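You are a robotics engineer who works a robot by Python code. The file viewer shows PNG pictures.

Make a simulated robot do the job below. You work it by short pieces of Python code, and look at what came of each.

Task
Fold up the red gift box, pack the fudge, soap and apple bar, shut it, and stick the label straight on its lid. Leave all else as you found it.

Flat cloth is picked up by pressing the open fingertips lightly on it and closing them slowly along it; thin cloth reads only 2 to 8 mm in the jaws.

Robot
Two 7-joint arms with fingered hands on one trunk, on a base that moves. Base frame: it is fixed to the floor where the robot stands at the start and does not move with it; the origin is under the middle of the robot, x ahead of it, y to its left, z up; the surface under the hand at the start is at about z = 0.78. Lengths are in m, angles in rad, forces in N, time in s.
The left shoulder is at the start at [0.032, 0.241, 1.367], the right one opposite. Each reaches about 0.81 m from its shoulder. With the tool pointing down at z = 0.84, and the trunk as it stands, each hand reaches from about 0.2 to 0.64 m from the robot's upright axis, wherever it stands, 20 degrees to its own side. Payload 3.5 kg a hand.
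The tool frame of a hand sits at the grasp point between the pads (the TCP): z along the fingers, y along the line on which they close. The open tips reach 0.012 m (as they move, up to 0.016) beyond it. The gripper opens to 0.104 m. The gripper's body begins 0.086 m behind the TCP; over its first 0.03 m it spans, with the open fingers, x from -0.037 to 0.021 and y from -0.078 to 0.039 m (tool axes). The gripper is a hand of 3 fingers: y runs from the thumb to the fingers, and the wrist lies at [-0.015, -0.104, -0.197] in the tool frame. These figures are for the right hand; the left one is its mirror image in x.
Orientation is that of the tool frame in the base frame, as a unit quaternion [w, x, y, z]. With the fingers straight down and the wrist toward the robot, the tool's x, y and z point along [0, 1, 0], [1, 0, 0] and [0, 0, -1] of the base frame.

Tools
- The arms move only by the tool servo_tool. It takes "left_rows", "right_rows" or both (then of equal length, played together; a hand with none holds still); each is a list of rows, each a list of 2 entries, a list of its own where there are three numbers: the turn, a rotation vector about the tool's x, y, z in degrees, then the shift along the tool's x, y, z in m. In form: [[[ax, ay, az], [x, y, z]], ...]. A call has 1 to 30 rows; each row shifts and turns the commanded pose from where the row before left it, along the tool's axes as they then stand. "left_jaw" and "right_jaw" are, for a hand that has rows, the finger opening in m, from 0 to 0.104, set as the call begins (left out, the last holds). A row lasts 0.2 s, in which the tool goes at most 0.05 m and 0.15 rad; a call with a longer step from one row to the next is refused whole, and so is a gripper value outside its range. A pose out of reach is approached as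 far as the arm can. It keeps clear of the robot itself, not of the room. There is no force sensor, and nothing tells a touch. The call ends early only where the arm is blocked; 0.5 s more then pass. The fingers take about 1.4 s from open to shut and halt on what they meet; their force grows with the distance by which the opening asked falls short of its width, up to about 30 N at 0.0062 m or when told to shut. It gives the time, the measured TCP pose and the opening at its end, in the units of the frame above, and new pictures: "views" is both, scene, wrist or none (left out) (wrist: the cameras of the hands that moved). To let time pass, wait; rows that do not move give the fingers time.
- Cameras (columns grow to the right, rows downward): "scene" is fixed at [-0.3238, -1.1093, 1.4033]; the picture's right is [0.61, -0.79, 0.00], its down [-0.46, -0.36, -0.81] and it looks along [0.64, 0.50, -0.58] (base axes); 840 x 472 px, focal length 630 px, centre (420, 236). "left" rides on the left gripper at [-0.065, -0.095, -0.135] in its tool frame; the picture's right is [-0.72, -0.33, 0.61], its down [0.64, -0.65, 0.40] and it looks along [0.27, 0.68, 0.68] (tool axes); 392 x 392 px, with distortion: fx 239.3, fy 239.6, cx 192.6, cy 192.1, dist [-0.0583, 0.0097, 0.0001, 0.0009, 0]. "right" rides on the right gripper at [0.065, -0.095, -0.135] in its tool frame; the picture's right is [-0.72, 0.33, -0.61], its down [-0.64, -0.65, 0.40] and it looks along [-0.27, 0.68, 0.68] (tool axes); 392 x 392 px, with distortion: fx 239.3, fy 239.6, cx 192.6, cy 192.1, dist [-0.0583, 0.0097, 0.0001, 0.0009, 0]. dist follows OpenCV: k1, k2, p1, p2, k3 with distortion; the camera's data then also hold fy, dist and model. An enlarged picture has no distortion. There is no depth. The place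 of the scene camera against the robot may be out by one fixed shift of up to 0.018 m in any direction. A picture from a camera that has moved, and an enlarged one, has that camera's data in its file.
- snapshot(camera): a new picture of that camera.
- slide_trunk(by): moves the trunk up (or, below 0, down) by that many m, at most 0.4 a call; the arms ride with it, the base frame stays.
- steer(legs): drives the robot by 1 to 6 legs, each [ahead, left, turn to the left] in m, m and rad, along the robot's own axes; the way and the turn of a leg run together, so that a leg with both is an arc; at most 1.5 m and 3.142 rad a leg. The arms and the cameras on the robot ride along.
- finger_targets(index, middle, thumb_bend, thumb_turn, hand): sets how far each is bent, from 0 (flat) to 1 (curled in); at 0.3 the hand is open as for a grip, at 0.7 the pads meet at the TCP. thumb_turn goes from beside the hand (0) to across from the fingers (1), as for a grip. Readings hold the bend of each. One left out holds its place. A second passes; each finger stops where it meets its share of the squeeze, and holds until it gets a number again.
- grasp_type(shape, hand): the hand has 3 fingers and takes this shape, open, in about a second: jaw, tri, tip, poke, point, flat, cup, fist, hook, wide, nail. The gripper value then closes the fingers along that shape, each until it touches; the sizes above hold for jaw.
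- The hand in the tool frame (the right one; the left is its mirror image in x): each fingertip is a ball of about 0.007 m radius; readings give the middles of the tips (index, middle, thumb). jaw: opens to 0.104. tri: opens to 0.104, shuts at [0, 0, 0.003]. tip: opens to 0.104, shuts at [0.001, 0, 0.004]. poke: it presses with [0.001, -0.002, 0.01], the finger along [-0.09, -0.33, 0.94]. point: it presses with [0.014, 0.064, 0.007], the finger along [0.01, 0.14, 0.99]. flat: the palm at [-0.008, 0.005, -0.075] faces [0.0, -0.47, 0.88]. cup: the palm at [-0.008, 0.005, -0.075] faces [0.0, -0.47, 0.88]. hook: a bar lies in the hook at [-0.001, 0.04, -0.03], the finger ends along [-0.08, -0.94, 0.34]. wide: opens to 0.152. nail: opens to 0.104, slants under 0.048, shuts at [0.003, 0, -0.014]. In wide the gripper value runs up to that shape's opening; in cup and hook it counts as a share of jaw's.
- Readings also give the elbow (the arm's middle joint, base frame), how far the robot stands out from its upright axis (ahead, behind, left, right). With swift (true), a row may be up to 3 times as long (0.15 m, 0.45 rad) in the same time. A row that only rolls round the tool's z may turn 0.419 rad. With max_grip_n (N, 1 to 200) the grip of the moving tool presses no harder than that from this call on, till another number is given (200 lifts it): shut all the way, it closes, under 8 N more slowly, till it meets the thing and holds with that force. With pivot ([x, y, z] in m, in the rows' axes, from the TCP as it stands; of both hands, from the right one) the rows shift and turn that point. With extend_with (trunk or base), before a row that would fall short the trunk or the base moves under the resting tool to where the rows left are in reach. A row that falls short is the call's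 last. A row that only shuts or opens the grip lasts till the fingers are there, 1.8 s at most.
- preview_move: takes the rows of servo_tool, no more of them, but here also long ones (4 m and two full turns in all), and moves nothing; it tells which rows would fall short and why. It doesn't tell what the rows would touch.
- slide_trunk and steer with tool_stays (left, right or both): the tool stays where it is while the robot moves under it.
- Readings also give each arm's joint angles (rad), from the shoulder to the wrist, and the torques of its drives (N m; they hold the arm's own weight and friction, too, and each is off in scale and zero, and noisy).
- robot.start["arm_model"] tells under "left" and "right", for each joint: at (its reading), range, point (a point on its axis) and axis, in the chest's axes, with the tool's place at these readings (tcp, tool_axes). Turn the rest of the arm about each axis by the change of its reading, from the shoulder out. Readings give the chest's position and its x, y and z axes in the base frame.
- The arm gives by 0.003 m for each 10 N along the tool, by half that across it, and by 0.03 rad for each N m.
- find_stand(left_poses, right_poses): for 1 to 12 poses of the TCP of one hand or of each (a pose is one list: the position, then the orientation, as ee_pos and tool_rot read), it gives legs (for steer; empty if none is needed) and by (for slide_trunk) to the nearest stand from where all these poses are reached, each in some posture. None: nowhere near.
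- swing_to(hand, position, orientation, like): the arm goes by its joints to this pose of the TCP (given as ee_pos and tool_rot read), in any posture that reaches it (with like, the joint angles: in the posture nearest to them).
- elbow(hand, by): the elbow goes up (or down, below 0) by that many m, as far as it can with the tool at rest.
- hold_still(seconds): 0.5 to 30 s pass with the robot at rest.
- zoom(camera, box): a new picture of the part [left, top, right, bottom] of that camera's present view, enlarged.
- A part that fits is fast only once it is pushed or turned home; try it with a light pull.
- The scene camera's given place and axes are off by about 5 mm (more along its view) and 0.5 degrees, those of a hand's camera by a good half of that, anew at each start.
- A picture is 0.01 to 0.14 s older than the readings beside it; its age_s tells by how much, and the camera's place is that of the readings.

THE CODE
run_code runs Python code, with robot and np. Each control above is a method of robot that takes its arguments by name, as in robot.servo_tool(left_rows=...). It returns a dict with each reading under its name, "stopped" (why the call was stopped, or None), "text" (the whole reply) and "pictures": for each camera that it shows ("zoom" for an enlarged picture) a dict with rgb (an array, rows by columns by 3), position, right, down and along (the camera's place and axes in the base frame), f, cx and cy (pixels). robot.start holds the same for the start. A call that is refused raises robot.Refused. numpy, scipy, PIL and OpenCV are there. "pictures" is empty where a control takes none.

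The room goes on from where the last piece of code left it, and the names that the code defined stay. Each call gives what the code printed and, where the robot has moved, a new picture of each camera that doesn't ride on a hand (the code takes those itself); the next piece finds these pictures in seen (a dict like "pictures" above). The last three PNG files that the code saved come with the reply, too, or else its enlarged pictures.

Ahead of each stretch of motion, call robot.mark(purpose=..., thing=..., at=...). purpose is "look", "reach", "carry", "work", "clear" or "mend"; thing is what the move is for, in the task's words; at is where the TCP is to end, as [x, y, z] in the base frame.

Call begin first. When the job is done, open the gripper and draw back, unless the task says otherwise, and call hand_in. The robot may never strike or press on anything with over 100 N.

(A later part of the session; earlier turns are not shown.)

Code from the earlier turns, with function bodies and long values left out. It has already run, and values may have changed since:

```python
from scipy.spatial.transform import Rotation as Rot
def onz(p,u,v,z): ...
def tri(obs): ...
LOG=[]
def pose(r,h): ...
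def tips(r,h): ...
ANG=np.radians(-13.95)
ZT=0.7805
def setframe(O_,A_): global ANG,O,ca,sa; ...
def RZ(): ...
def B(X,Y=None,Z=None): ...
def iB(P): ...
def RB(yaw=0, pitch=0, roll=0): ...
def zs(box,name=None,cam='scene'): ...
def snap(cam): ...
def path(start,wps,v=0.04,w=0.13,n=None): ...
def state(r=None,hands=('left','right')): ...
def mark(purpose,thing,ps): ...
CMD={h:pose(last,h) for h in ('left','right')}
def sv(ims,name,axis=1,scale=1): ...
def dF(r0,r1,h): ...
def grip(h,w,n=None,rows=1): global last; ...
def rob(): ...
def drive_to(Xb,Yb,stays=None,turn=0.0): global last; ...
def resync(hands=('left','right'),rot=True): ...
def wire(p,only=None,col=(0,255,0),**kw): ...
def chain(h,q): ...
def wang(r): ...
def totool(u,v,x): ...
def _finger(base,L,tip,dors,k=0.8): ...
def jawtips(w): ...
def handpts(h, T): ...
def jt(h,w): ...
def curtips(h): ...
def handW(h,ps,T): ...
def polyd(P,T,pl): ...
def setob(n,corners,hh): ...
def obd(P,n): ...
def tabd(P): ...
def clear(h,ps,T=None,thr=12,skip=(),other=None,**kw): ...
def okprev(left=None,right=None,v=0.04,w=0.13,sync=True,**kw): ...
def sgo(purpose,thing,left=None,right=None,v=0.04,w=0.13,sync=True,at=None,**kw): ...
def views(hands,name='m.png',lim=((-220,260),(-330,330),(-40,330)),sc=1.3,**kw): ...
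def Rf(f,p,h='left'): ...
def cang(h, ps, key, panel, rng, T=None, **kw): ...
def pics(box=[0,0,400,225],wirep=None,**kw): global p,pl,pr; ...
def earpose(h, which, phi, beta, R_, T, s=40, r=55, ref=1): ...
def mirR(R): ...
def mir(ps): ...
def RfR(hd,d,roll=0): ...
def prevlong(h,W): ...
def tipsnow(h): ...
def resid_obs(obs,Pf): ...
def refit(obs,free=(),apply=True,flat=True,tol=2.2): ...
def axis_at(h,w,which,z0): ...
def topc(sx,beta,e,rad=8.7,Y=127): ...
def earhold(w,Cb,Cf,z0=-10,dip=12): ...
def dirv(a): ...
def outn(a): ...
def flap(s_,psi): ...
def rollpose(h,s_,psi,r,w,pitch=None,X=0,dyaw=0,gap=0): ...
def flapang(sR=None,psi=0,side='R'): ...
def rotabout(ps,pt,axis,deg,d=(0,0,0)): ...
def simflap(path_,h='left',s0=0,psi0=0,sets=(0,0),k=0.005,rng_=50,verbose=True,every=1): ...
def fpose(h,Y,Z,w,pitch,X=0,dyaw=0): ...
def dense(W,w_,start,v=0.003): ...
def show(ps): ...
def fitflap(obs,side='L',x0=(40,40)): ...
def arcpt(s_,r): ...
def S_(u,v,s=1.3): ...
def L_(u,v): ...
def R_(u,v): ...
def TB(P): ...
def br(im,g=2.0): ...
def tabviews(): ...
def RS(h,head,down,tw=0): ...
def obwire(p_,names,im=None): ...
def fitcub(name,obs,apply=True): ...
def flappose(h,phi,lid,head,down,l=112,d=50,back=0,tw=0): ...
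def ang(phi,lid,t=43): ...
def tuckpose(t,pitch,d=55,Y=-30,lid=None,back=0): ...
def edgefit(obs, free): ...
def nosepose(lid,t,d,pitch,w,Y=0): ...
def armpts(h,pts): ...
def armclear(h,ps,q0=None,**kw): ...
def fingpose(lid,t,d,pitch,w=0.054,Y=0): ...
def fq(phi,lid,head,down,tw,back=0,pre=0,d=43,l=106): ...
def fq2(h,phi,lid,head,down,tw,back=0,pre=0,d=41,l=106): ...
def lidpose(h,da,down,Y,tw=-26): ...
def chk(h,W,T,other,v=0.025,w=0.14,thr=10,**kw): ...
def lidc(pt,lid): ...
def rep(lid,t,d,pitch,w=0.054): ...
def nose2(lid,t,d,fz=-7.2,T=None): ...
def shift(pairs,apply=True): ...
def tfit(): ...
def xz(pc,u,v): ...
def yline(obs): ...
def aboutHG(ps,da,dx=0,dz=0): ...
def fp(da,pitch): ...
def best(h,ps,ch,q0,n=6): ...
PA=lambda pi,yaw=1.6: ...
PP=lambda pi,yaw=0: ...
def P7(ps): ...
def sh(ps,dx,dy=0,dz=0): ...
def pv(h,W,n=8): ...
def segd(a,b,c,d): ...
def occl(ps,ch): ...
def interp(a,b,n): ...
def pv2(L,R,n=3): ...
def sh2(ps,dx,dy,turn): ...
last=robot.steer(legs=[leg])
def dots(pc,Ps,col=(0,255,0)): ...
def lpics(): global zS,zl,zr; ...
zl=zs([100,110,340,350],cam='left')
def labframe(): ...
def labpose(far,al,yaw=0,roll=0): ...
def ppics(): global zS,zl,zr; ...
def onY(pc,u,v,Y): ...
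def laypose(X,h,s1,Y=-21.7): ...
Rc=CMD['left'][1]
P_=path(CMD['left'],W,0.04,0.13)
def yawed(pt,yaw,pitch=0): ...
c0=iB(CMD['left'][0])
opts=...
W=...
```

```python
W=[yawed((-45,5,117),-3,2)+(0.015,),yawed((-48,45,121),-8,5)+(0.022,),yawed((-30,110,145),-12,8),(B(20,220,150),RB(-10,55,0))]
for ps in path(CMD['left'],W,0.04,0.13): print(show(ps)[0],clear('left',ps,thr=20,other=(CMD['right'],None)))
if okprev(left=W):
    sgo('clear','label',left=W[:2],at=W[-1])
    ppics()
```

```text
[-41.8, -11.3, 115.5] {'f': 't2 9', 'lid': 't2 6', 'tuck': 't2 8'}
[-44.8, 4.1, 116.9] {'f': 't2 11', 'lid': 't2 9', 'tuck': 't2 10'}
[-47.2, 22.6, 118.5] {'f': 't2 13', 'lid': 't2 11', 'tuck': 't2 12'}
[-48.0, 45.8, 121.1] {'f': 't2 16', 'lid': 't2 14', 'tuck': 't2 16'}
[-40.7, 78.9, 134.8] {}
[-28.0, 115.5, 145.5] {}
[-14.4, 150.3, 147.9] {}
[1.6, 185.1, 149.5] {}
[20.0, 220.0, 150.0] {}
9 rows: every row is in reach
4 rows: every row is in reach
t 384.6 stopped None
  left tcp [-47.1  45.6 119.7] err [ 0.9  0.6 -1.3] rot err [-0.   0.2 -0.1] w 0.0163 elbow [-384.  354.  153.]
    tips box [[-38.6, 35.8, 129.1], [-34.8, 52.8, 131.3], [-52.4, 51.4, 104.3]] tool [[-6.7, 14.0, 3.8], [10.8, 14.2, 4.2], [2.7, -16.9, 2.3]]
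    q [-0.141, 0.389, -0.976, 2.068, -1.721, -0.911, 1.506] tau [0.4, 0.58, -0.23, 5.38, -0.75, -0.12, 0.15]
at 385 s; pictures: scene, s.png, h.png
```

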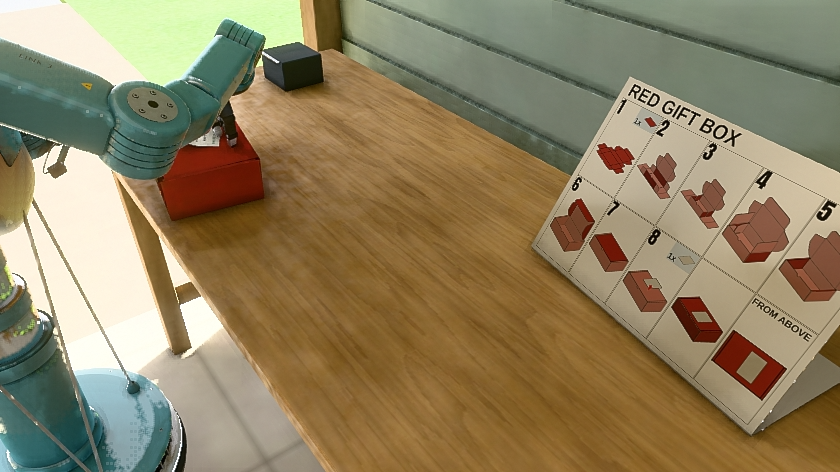

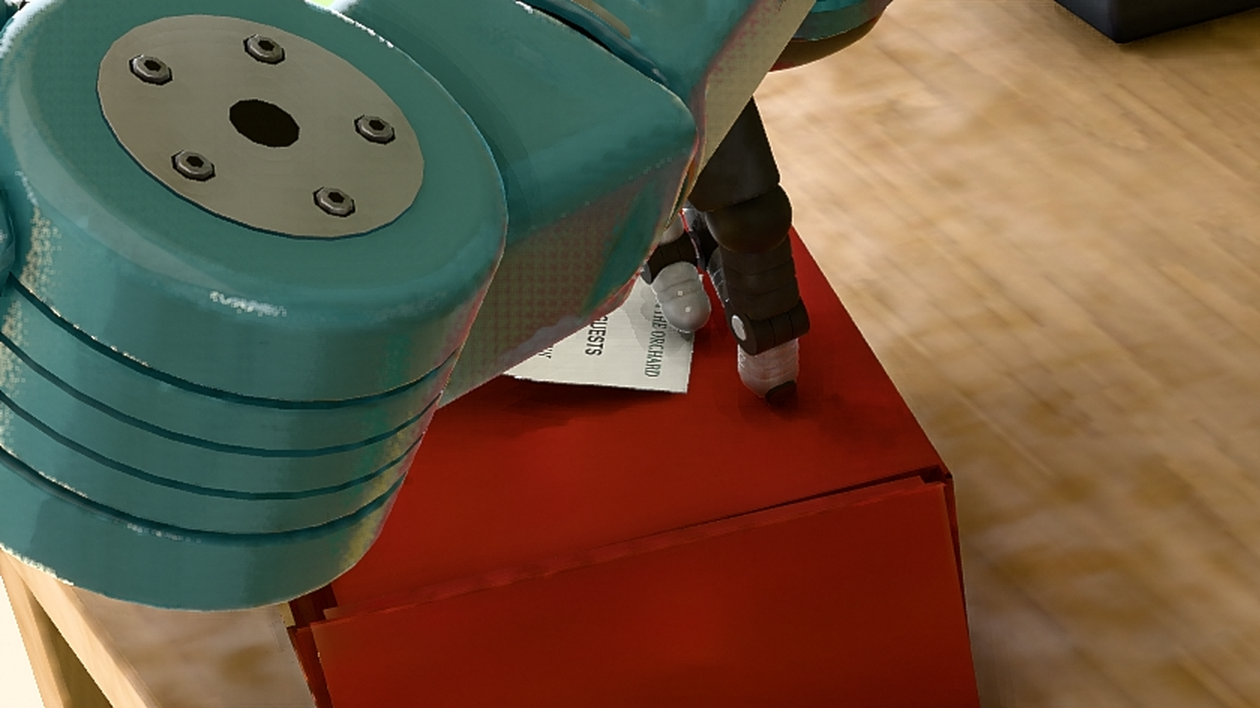

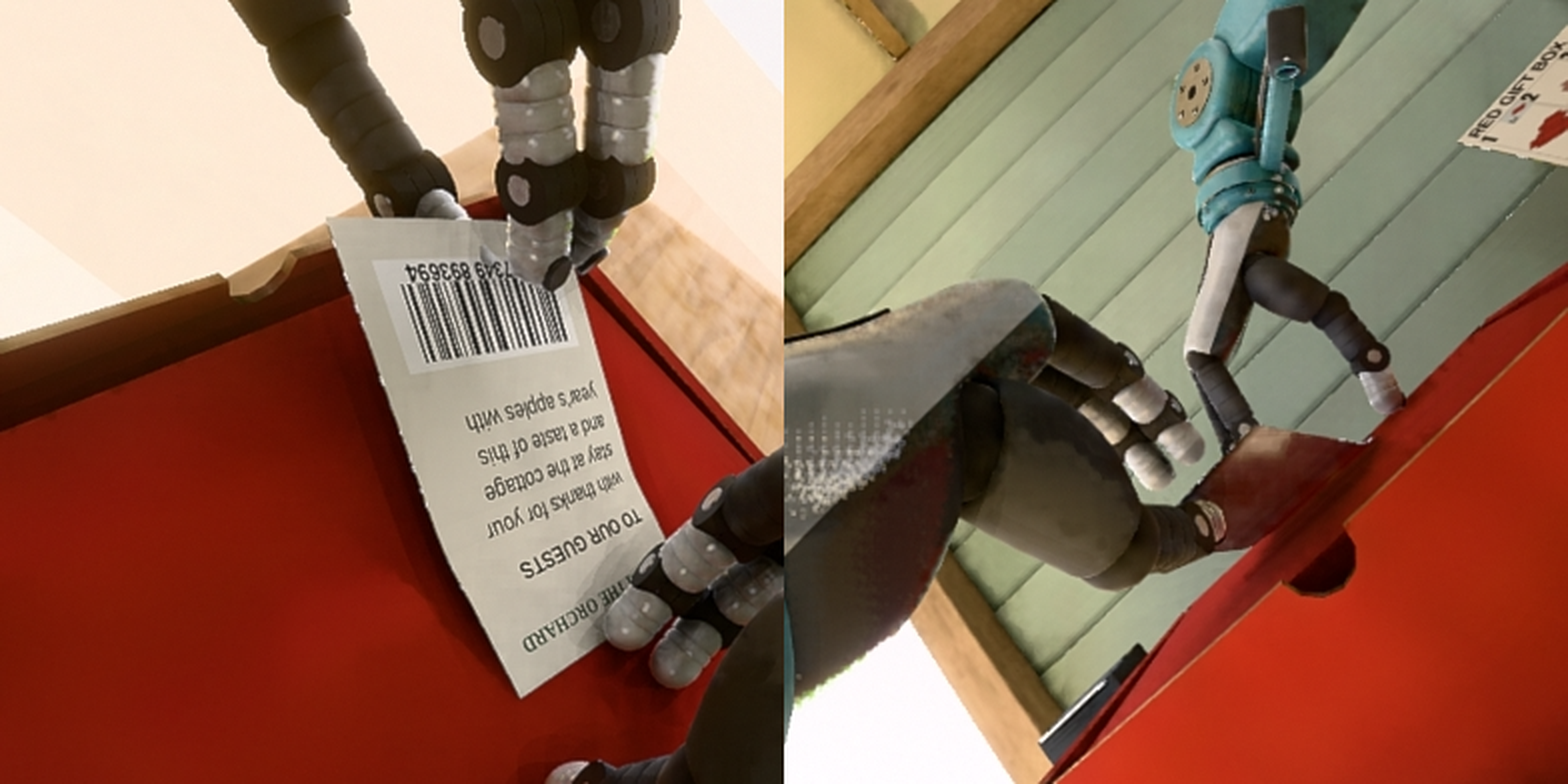

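```python
state()
zz=zs([110,90,290,240]); zr2=zs([85,55,205,175],cam='right'); zl2=zs([165,195,305,335],cam='left'); prr=snap('right')
sv([wire(zz,only=['lid','f','sR'])],'s.png',scale=1.5); sv([zr2['rgb'],zl2['rgb']],'h.png',scale=2); sv([prr['rgb']],'c.png',scale=2.3)
print(dF(LOG[-2],last,'left'),dF(LOG[-2],last,'right'))
```

```text
t 384.6 stopped None
  left tcp [-47.1  45.6 119.7] err [ 0.9  0.6 -1.3] rot err [-0.   0.2 -0.1] w 0.0163 elbow [-384.  354.  153.]
    tips box [[-38.6, 35.8, 129.1], [-34.8, 52.8, 131.3], [-52.4, 51.4, 104.3]] tool [[-6.7, 14.0, 3.8], [10.8, 14.2, 4.2], [2.7, -16.9, 2.3]]
    q [-0.141, 0.389, -0.976, 2.068, -1.721, -0.911, 1.506] tau [0.4, 0.58, -0.23, 5.38, -0.75, -0.12, 0.15]
  right tcp [ 43.3 -20.3  92.3] err [0.3 2.7 4.8] rot err [0.1 0.1 0.1] w 0.0348 elbow [-141. -324.  281.]
    tips box [[37.9, 5.0, 89.0], [54.5, 4.6, 89.3], [42.8, -44.9, 88.3]] tool [[5.7, 25.1, 3.9], [-10.9, 24.9, 3.6], [0.1, -24.7, 3.4]]
    q [1.098, 0.356, -1.161, 1.457, 1.454, -1.159, -0.773] tau [9.96, 0.97, 2.38, 1.52, -0.92, -0.25, -0.13]
[ 3.4 -0.9 -0.1] [-0.6  2.9 -0.1]
at 385 s; pictures: s.png, h.png, c.png
```

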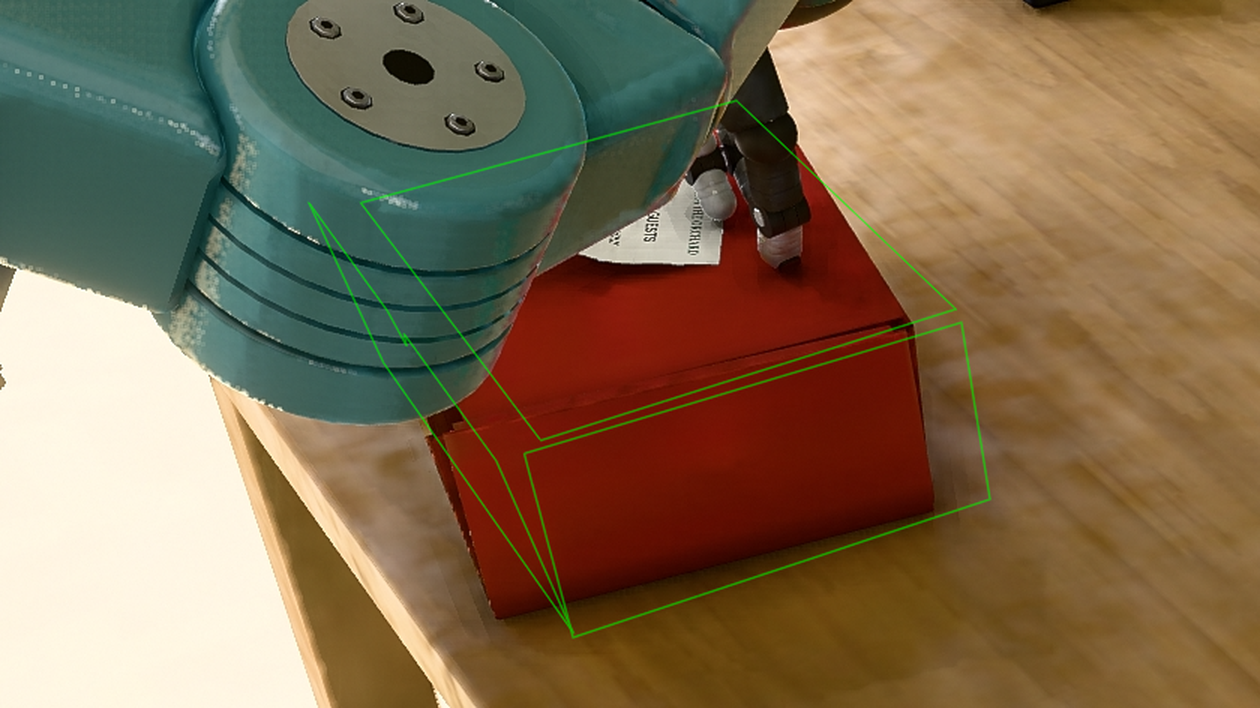

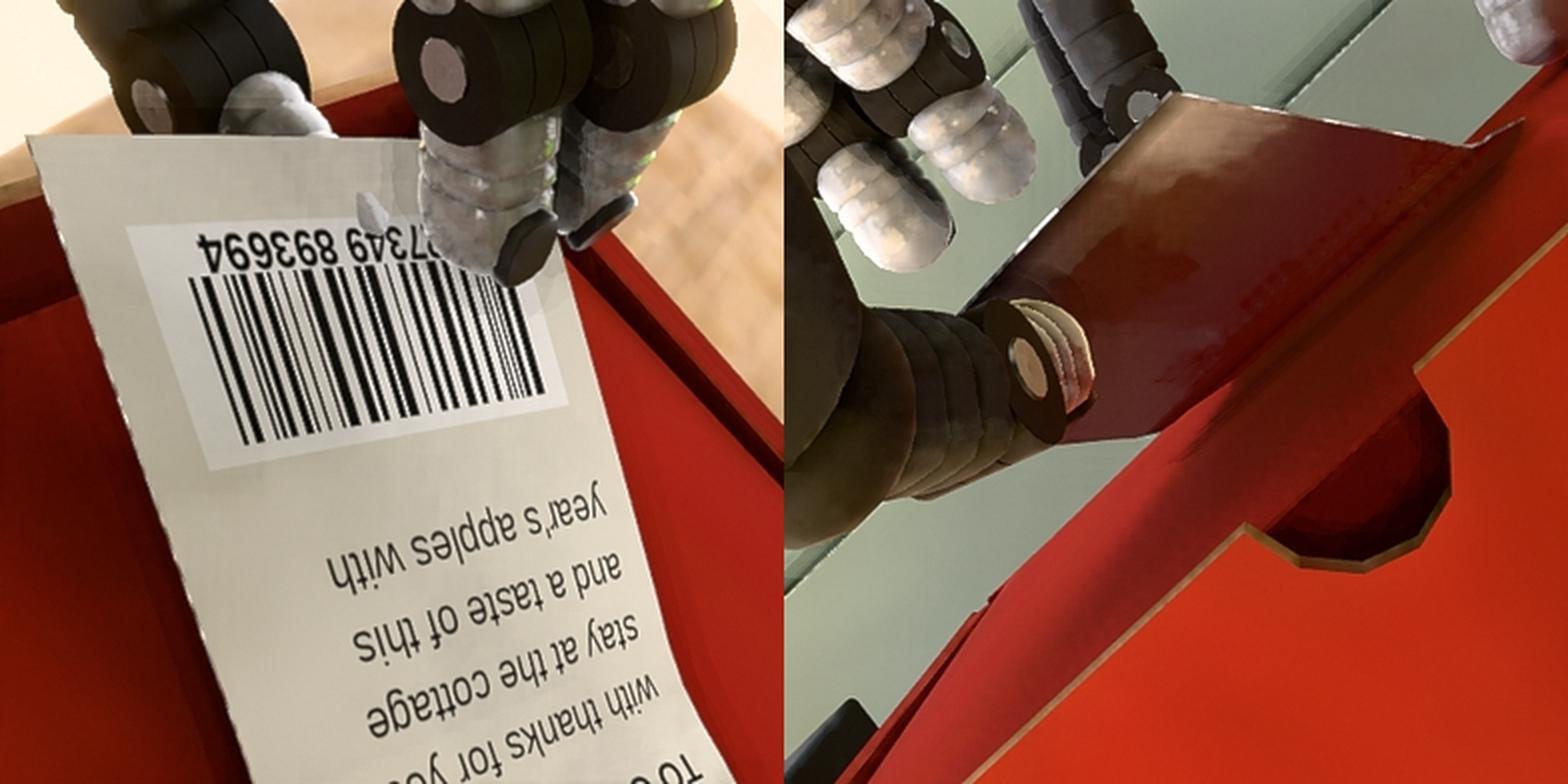

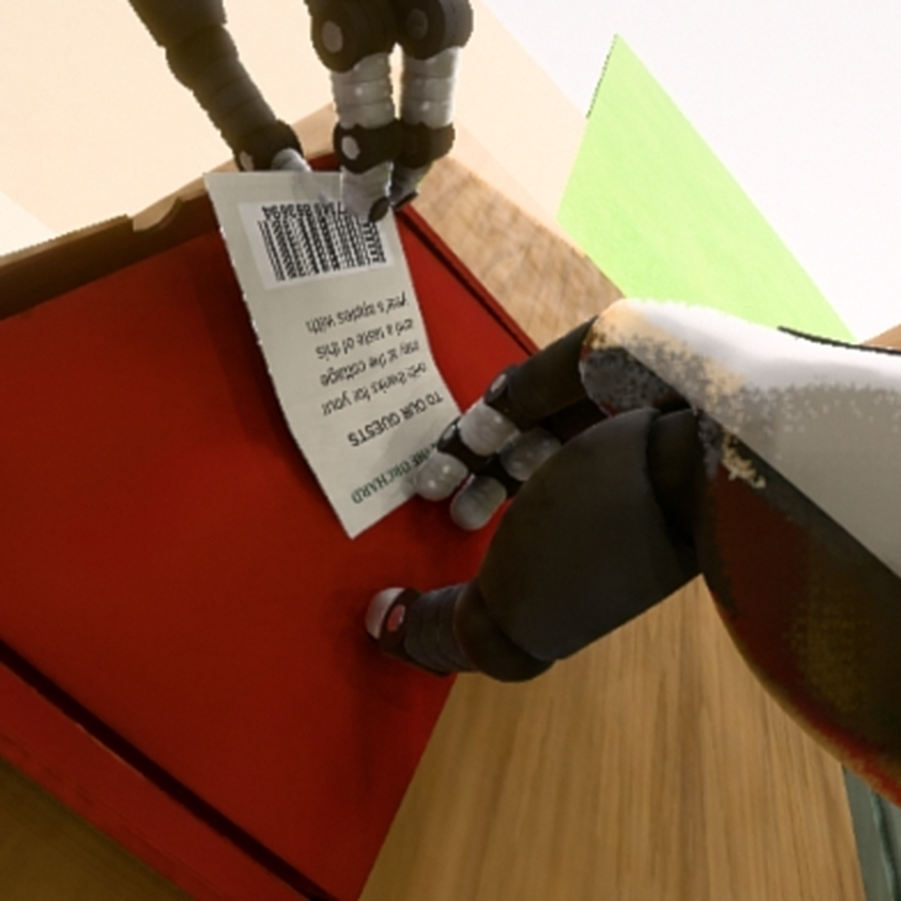

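```python
NRn,e1=tri([(zr2,27/2,136/2),(zl2,*R_(1178,93))]); FRn,e2=tri([(prr,352/2.3,539/2.3),(zl2,*R_(1524,118)),(zz,719/1.5,264/1.5)]); H2,e3=tri([(prr,299/2.3,452/2.3),(zl2,*R_(1468,149))])
NRn,FRn,H2=iB(NRn),iB(FRn),iB(H2); print(NRn.round(1),H2.round(1),FRn.round(1),np.round(np.array(e1+e2+e3)*1000,1))
u=H2-NRn; print('len',np.linalg.norm(u),np.linalg.norm(FRn-H2)); u/=np.linalg.norm(u); print('yaw',np.degrees(np.arctan2(u[1],u[0])),'slope',np.degrees(np.arcsin(u[2])))
v=np.cross([0,0,1],u); v/=np.linalg.norm(v); n=np.cross(u,v); th=iB(tips(last,'left'))[2]; print('thumb in label frame',((th-NRn)@np.stack([u,v,n],1)).round(1))
def onplane(pc,uu,vv,P0,n):
    o,d=xz(pc,uu,vv); return o+d*((P0-o)@n)/(d@n)
print('spot',((onplane(zr2,372/2,211/2,NRn,n)-NRn)@np.stack([u,v,n],1)).round(1),'near edge',((onplane(zr2,418/2,138/2,NRn,n)-NRn)@np.stack([u,v,n],1)).round(1),'left edge',((onplane(zr2,690/2,690/2,NRn,n)-NRn)@np.stack([u,v,n],1)).round(1),((onplane(zr2,568/2,270/2,NRn,n)-NRn)@np.stack([u,v,n],1)).round(1))
for nm,uv,z in (('bottom back',(934,511),0),('bottom front',(497,618),0),('top back',(915,322),78)): print(nm,iB(onz(zz,uv[0]/1.5,uv[1]/1.5,ZT+z/1000)).round(1))
print('table',TB(onz(zz,497/1.5,618/1.5,ZT)))
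```

```text
[-77.3  14.3 113.6] [ -6.1 -14.1  81.9] [ 24.  -27.3  78.5] [1.5 1.5 0.9 1.1 1.1 1.  1. ]
len 82.99192318863605 33.00915930023208
yaw -21.732079076854127 slope -22.43258502465973
thumb in label frame [12.2 43.7 -4.9]
spot [ 7.8 45.5  0. ] near edge [-0.8 57.8  0. ] left edge [79.1 78.5 -0. ] [17.1 79.8  0. ]
bottom back [  61.5 -118.8    0. ]
bottom front [-100.3  -94.7    0. ]
top back [  68.9 -112.7   78. ]
table [  27.98092413 -171.48306595]
at 385 s; pictures: none, as the robot has not moved
```

```python
Rv=(B(80,-60,125),RB(82,1.5,0))
mark('mend','label',(B(-35,45,150),None))
grip('left',0.0,5)
WR=[(CMD['right'][0]+[0,0,0.016],CMD['right'][1],0.012),Rv]
WL=[CMD['left'],(CMD['left'][0]+RZ()@[0.003,-0.001,0.012],CMD['left'][1])]
sgo(None,None,right=WR,v=0.025)
state(hands=('left',))
def qpics():
    global zz,prr,zl
    zz=zs([110,90,290,240]); prr=snap('right'); zl=snap('left')
    sv([zz['rgb']],'s.png',scale=1.3); sv([prr['rgb'],zl['rgb']],'h.png',scale=2)
qpics()
```

```text
grip left 0.0 None t 386.9
4 rows: every row is in reach
t 388.1 stopped None
  right tcp [ 80.3 -61.  124.1] err [ 0.3 -1.  -0.9] rot err [0.2 0.3 0.1] w 0.0361 elbow [-142. -344.  295.]
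    tips box [[78.1, -35.2, 120.8], [94.6, -37.8, 121.0], [77.1, -86.6, 120.2]] tool [[5.7, 25.1, 3.9], [-10.9, 24.9, 3.6], [-0.5, -25.9, 3.3]]
    q [1.152, 0.414, -1.093, 1.422, 1.48, -1.196, -0.728] tau [13.24, -0.56, 4.85, 3.7, 0.34, 0.5, 0.17]
t 388.1 stopped None
  left tcp [-48.3  45.6 120. ] err [-0.3  0.6 -1. ] rot err [-0.2  0.  -0.1] w 0.0 elbow [-384.  354.  153.]
    tips box [[-45.5, 39.6, 120.3], [-41.5, 55.1, 121.3], [-50.4, 45.7, 109.8]] tool [[-5.3, 2.8, 2.9], [10.7, 2.3, 4.2], [-1.6, -9.8, 3.1]]
    q [-0.143, 0.391, -0.977, 2.068, -1.723, -0.913, 1.506] tau [0.89, -0.02, -0.01, 4.76, -0.63, -0.04, 0.07]
at 388 s; pictures: scene, s.png, h.png
```

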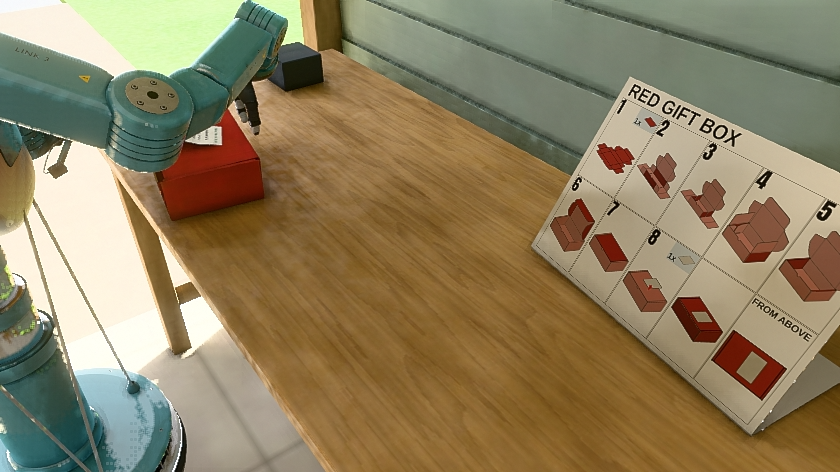

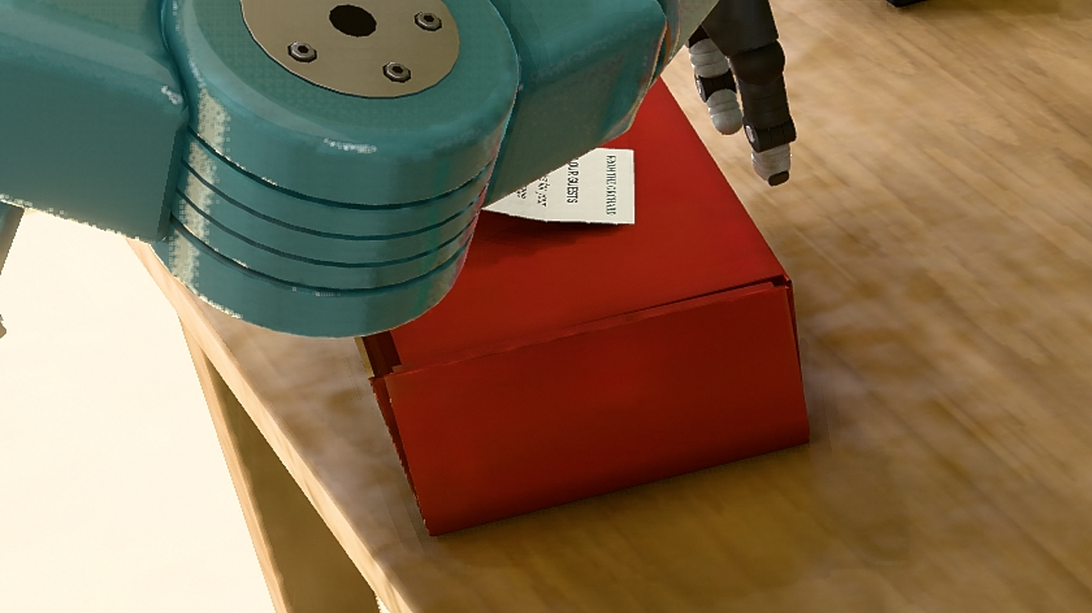

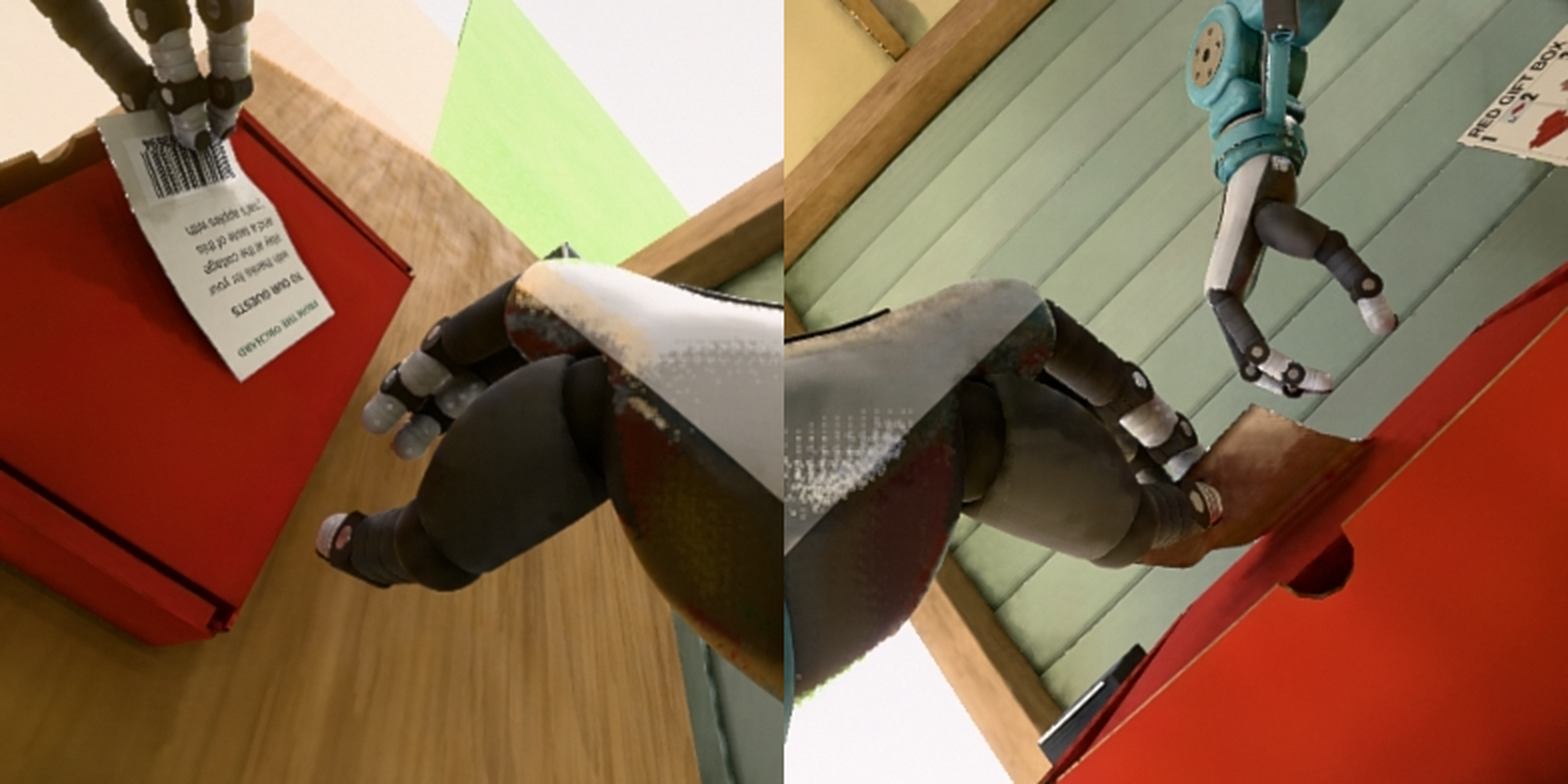

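```python
robot.mark(purpose='mend',thing='label',at=[round(float(x),4) for x in CMD['left'][0]])
drive_to(-493,34,stays='both')
resync(); state(); qpics()
```

```text
leg [-0.071  0.003  0.   ]
None (array([-491.,   35.]), np.float64(-5.4))
left cmd moved [ 0.5  0.3 -0.6]
right cmd moved [ 0.4 -1.3 -0.4]
t 390.6 stopped None
  left tcp [-46.   45.1 120.3] err [ 1.5 -0.2 -0.1] rot err [0. 0. 0.] w 0.0 elbow [-411.  342.  138.]
    tips box [[-43.2, 39.1, 120.6], [-39.2, 54.6, 121.6], [-48.1, 45.2, 110.1]] tool [[-5.3, 2.8, 2.9], [10.7, 2.3, 4.2], [-1.6, -9.8, 3.1]]
    q [0.01, 0.316, -0.885, 1.958, -1.574, -0.81, 1.47] tau [3.65, -0.98, 0.78, 4.95, -0.55, -0.01, 0.13]
  right tcp [ 80.7 -61.1 123.9] err [ 0.4  0.2 -0.7] rot err [0. 0. 0.] w 0.0361 elbow [-177. -278.  319.]
    tips box [[78.7, -35.4, 120.6], [95.1, -38.0, 120.8], [77.5, -86.8, 120.0]] tool [[5.7, 25.1, 3.9], [-10.9, 24.9, 3.6], [-0.5, -25.9, 3.3]]
    q [1.264, 0.218, -1.047, 0.929, 1.548, -1.251, -1.023] tau [14.58, -0.61, 3.75, 3.76, 0.48, 0.28, 0.16]
at 391 s; pictures: scene, s.png, h.png
```

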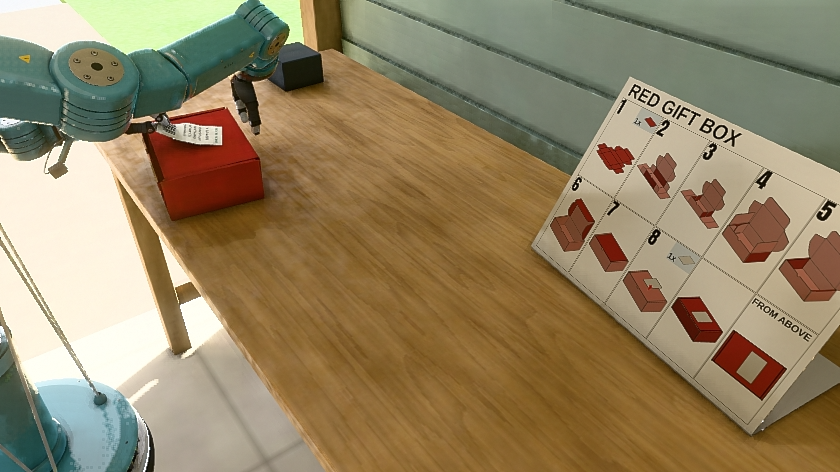

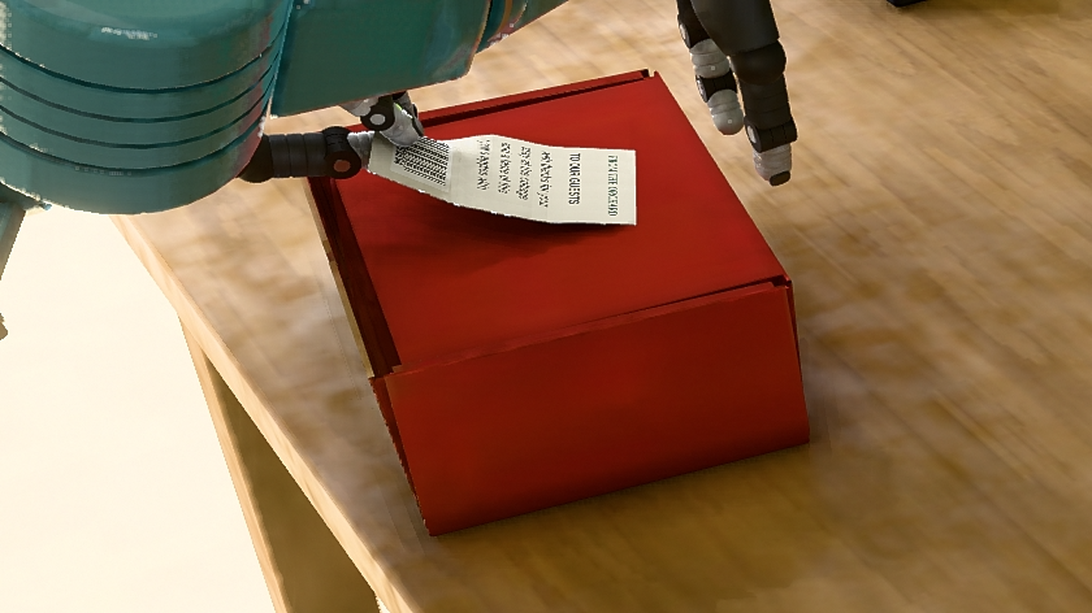

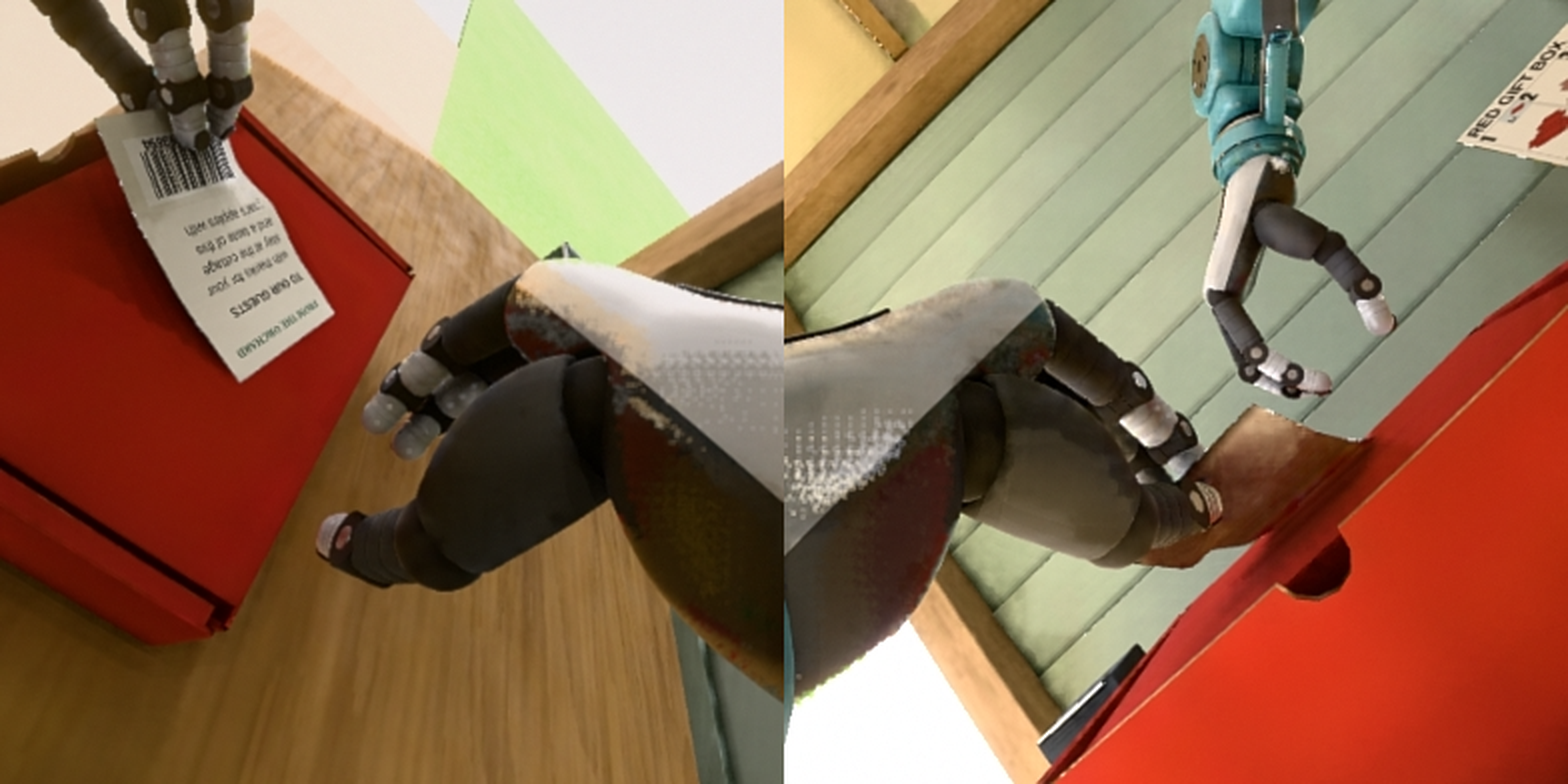

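```python
zS=zs([145,100,245,156]); zr2=zs([35,40,215,205],cam='right'); zr3=zs([0,200,150,340],cam='right')
sv([zS['rgb']],'s.png',scale=1.5); sv([zr2['rgb'],zr3['rgb']],'h.png',scale=2)
```

```text
at 391 s; pictures: s.png, h.png
```

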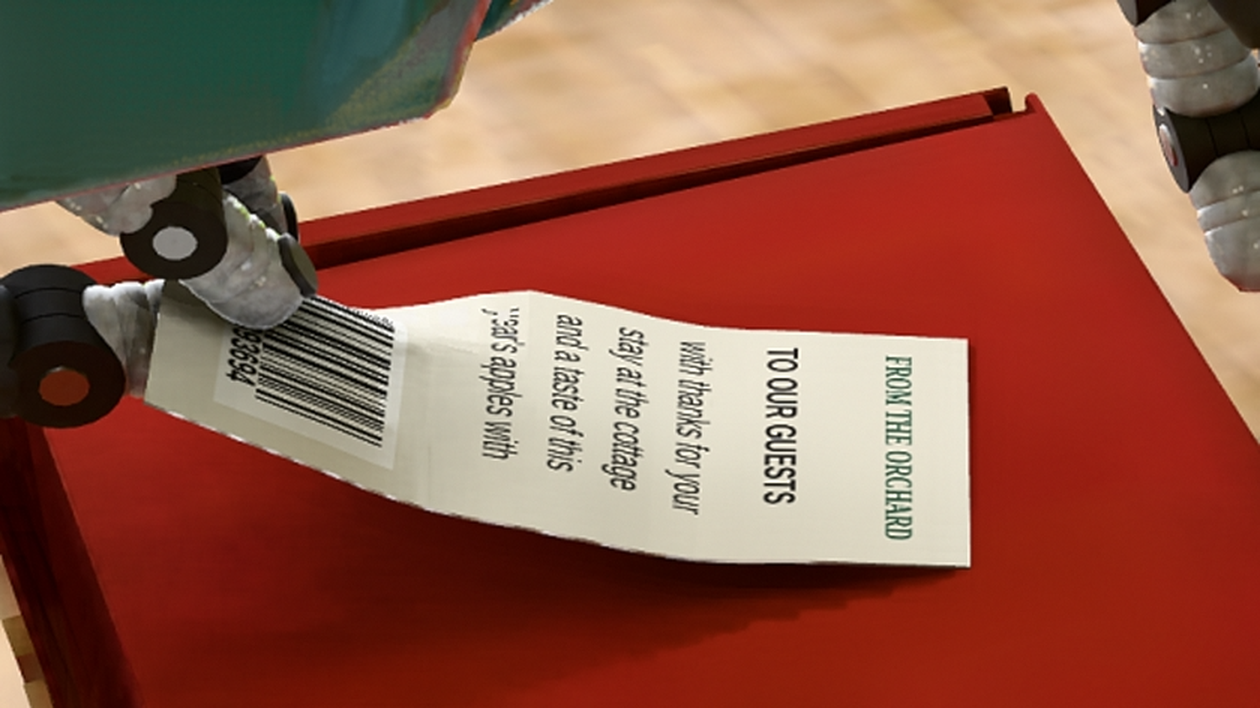

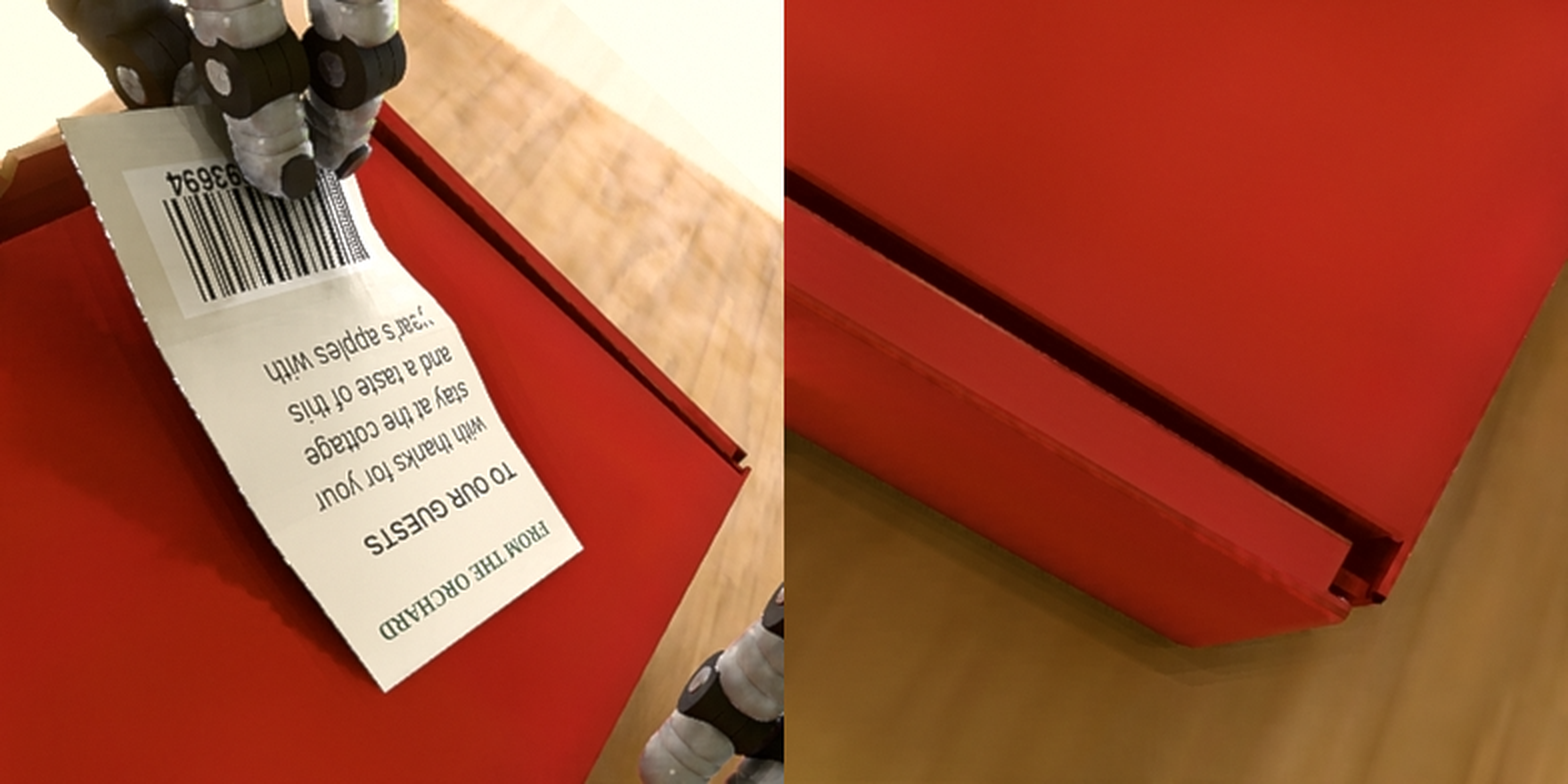

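```python
print('press force est',dF(LOG[-3] if False else [r for r in LOG if abs(r['t']-388.1)<.06][0],[r for r in LOG if abs(r['t']-383.3)<.06][0],'right'))
bk=np.array([iB(onz(pc,u/2,v/2,ZT+.080)) for pc,u,v in [(zr2,746,476),(zr2,587,783),(zr3,1567-784,262),(zr3,1412-784,545)]]); print(bk.round(1)); a1=-np.degrees(np.arctan(np.polyfit(bk[:,1],bk[:,0],1)[0])); print('back edge yaw',a1)
rt=np.array([iB(onz(pc,u/2,v/2,ZT+z)) for pc,u,v,z in [(zr3,1396-784,538,.079),(zr3,0,165,.0775)]]); print(rt.round(1)); print('right edge yaw',np.degrees(np.arctan(np.polyfit(rt[:,0],rt[:,1],1)[0])))
lf=np.array([iB(onz(zr2,u/2,v/2,ZT+z)) for u,v,z in [(742,474,.080),(378,142,.078)]]); print(lf.round(1)); print('left edge yaw',np.degrees(np.arctan(np.polyfit(lf[:,0],lf[:,1],1)[0])))
sb=np.array([iB(onz(pc,u,v,ZT+.080)) for pc,u,v in [(zS,1045/1.5,112/1.5),(zz,789/1.3,276/1.3)]]); print('scene back',sb.round(1),-np.degrees(np.arctan(np.polyfit(sb[:,1],sb[:,0],1)[0])))
for nm,s_,r_ in (('NR',(143,400),(58,120)),('H1R',(428,510),(163,352)),('H2R',(700,561),(280,550)),('FR',(970,568),(385,692)),('FL',(968,339),(584,548)),('H2L',(705,326),(505,430)),('bumpL',(530,290),(457,325)),('dipL',(385,310),(385,250))):
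    X,e=tri([(zS,s_[0]/1.5,s_[1]/1.5),(zr2,r_[0]/2,r_[1]/2)]); print(nm,iB(X).round(1),round(e[0]*1000,1))
print(iB(onz(zr2,385/2,692/2,ZT+.080)).round(1),iB(onz(zr2,584/2,548/2,ZT+.080)).round(1))
```

```text
press force est [-0.9 -1.1  9.3]
[[  97.   119.1   80. ]
 [  79.8  -20.3   80. ]
 [  74.3  -60.9   80. ]
 [  67.  -110.8   80. ]]
back edge yaw -7.3626955370679115
[[  64.7 -110.6   79. ]
 [ -26.   -98.5   77.5]]
right edge yaw -7.5384833748857645
[[ 95.4 118.5  80. ]
 [-47.  133.2  78. ]]
left edge yaw -5.892028525490165
scene back [[  97.7  117.1   80. ]
 [  67.3 -112.8   80. ]] -7.515766310922459
NR [-68.2   6.  121.2] 0.2
H1R [-37.4  -4.7 100. ] 1.0
H2R [ -3.1 -16.   85.6] 0.9
FR [ 30.2 -28.4  80. ] 0.2
FL [56.8 43.2 80.6] 0.3
H2L [22.3 53.9 87.9] 0.8
bumpL [-0.4 63.  96.9] 0.1
dipL [-22.1  62.7 100.4] 0.9
[ 30.  -28.4  80. ] [56.6 43.9 80. ]
at 391 s; pictures: none, as the robot has not moved
```

```python
far_w=B(43.4,7.5,80)
setframe(B(-2.8,15.2,0)[:2],ANG+np.radians(-7.4)); print(iB(far_w),rob(),show(CMD['left']),show(CMD['right']))
def rigid(ps,piv_w,dyaw,tgt_w):
    Rw=Rot.from_euler('z',dyaw,degrees=True).as_matrix(); return (tgt_w+Rw@(ps[0]-piv_w),Rw@ps[1])
pa=pose(last,'left'); end=rigid(pa,far_w,12.4,B(59.0,-20.3,80)); mid=rigid(pa,far_w,6.2,(far_w+B(59,-20.3,80))/2+[0.002,0,0.008])
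for ps in path(CMD['left'],[mid,end],0.012,0.06): print(show(ps)[0],clear('left',ps,thr=20,other=(CMD['right'],None)))
sgo('mend','label',left=[mid,end],v=0.012,w=0.06)
def rpics():
    global zS,zr2,zl
    zS=zs([145,100,265,168]); zr2=zs([10,55,215,250],cam='right'); zl=zs([150,170,330,350],cam='left')
    sv([zS['rgb']],'s.png',scale=1.5); sv([zr2['rgb'],zl['rgb']],'h.png',scale=2)
rpics()
```

```text
[46.8069338  -1.68551139 80.        ] (array([-487.,  -43.]), np.float64(2.0)) ([-48.2, 24.1, 120.4], 'z', [0.87, 0.0, -0.49], 'y', [0.48, -0.14, 0.86]) ([92.3, -65.2, 124.6], 'z', [-0.0, 0.02, -1.0], 'y', [0.01, 1.0, 0.02])
[-44.3, 14.7, 126.3] {}
[-40.9, 5.1, 128.3] {}
[-38.7, -4.8, 126.3] {}
[-37.9, -15.2, 120.3] {}
4 rows: every row is in reach
t 391.8 stopped None
  left tcp [-38.  -14.8 120.4] err [-0.1  0.4  0.1] rot err [-0.1 -0.2 -0.1] w 0.0 elbow [-435.  187.  126.]
    tips box [[-33.7, -19.8, 120.3], [-34.8, -3.6, 121.7], [-40.0, -15.4, 110.2]] tool [[-5.6, 2.2, 2.8], [10.7, 2.3, 4.2], [-1.6, -9.8, 3.1]]
    q [0.042, 0.033, -0.923, 1.745, -1.709, -1.009, 1.41] tau [3.8, -4.08, -0.4, 4.67, -0.6, 0.15, 0.09]
at 392 s; pictures: scene, s.png, h.png
```

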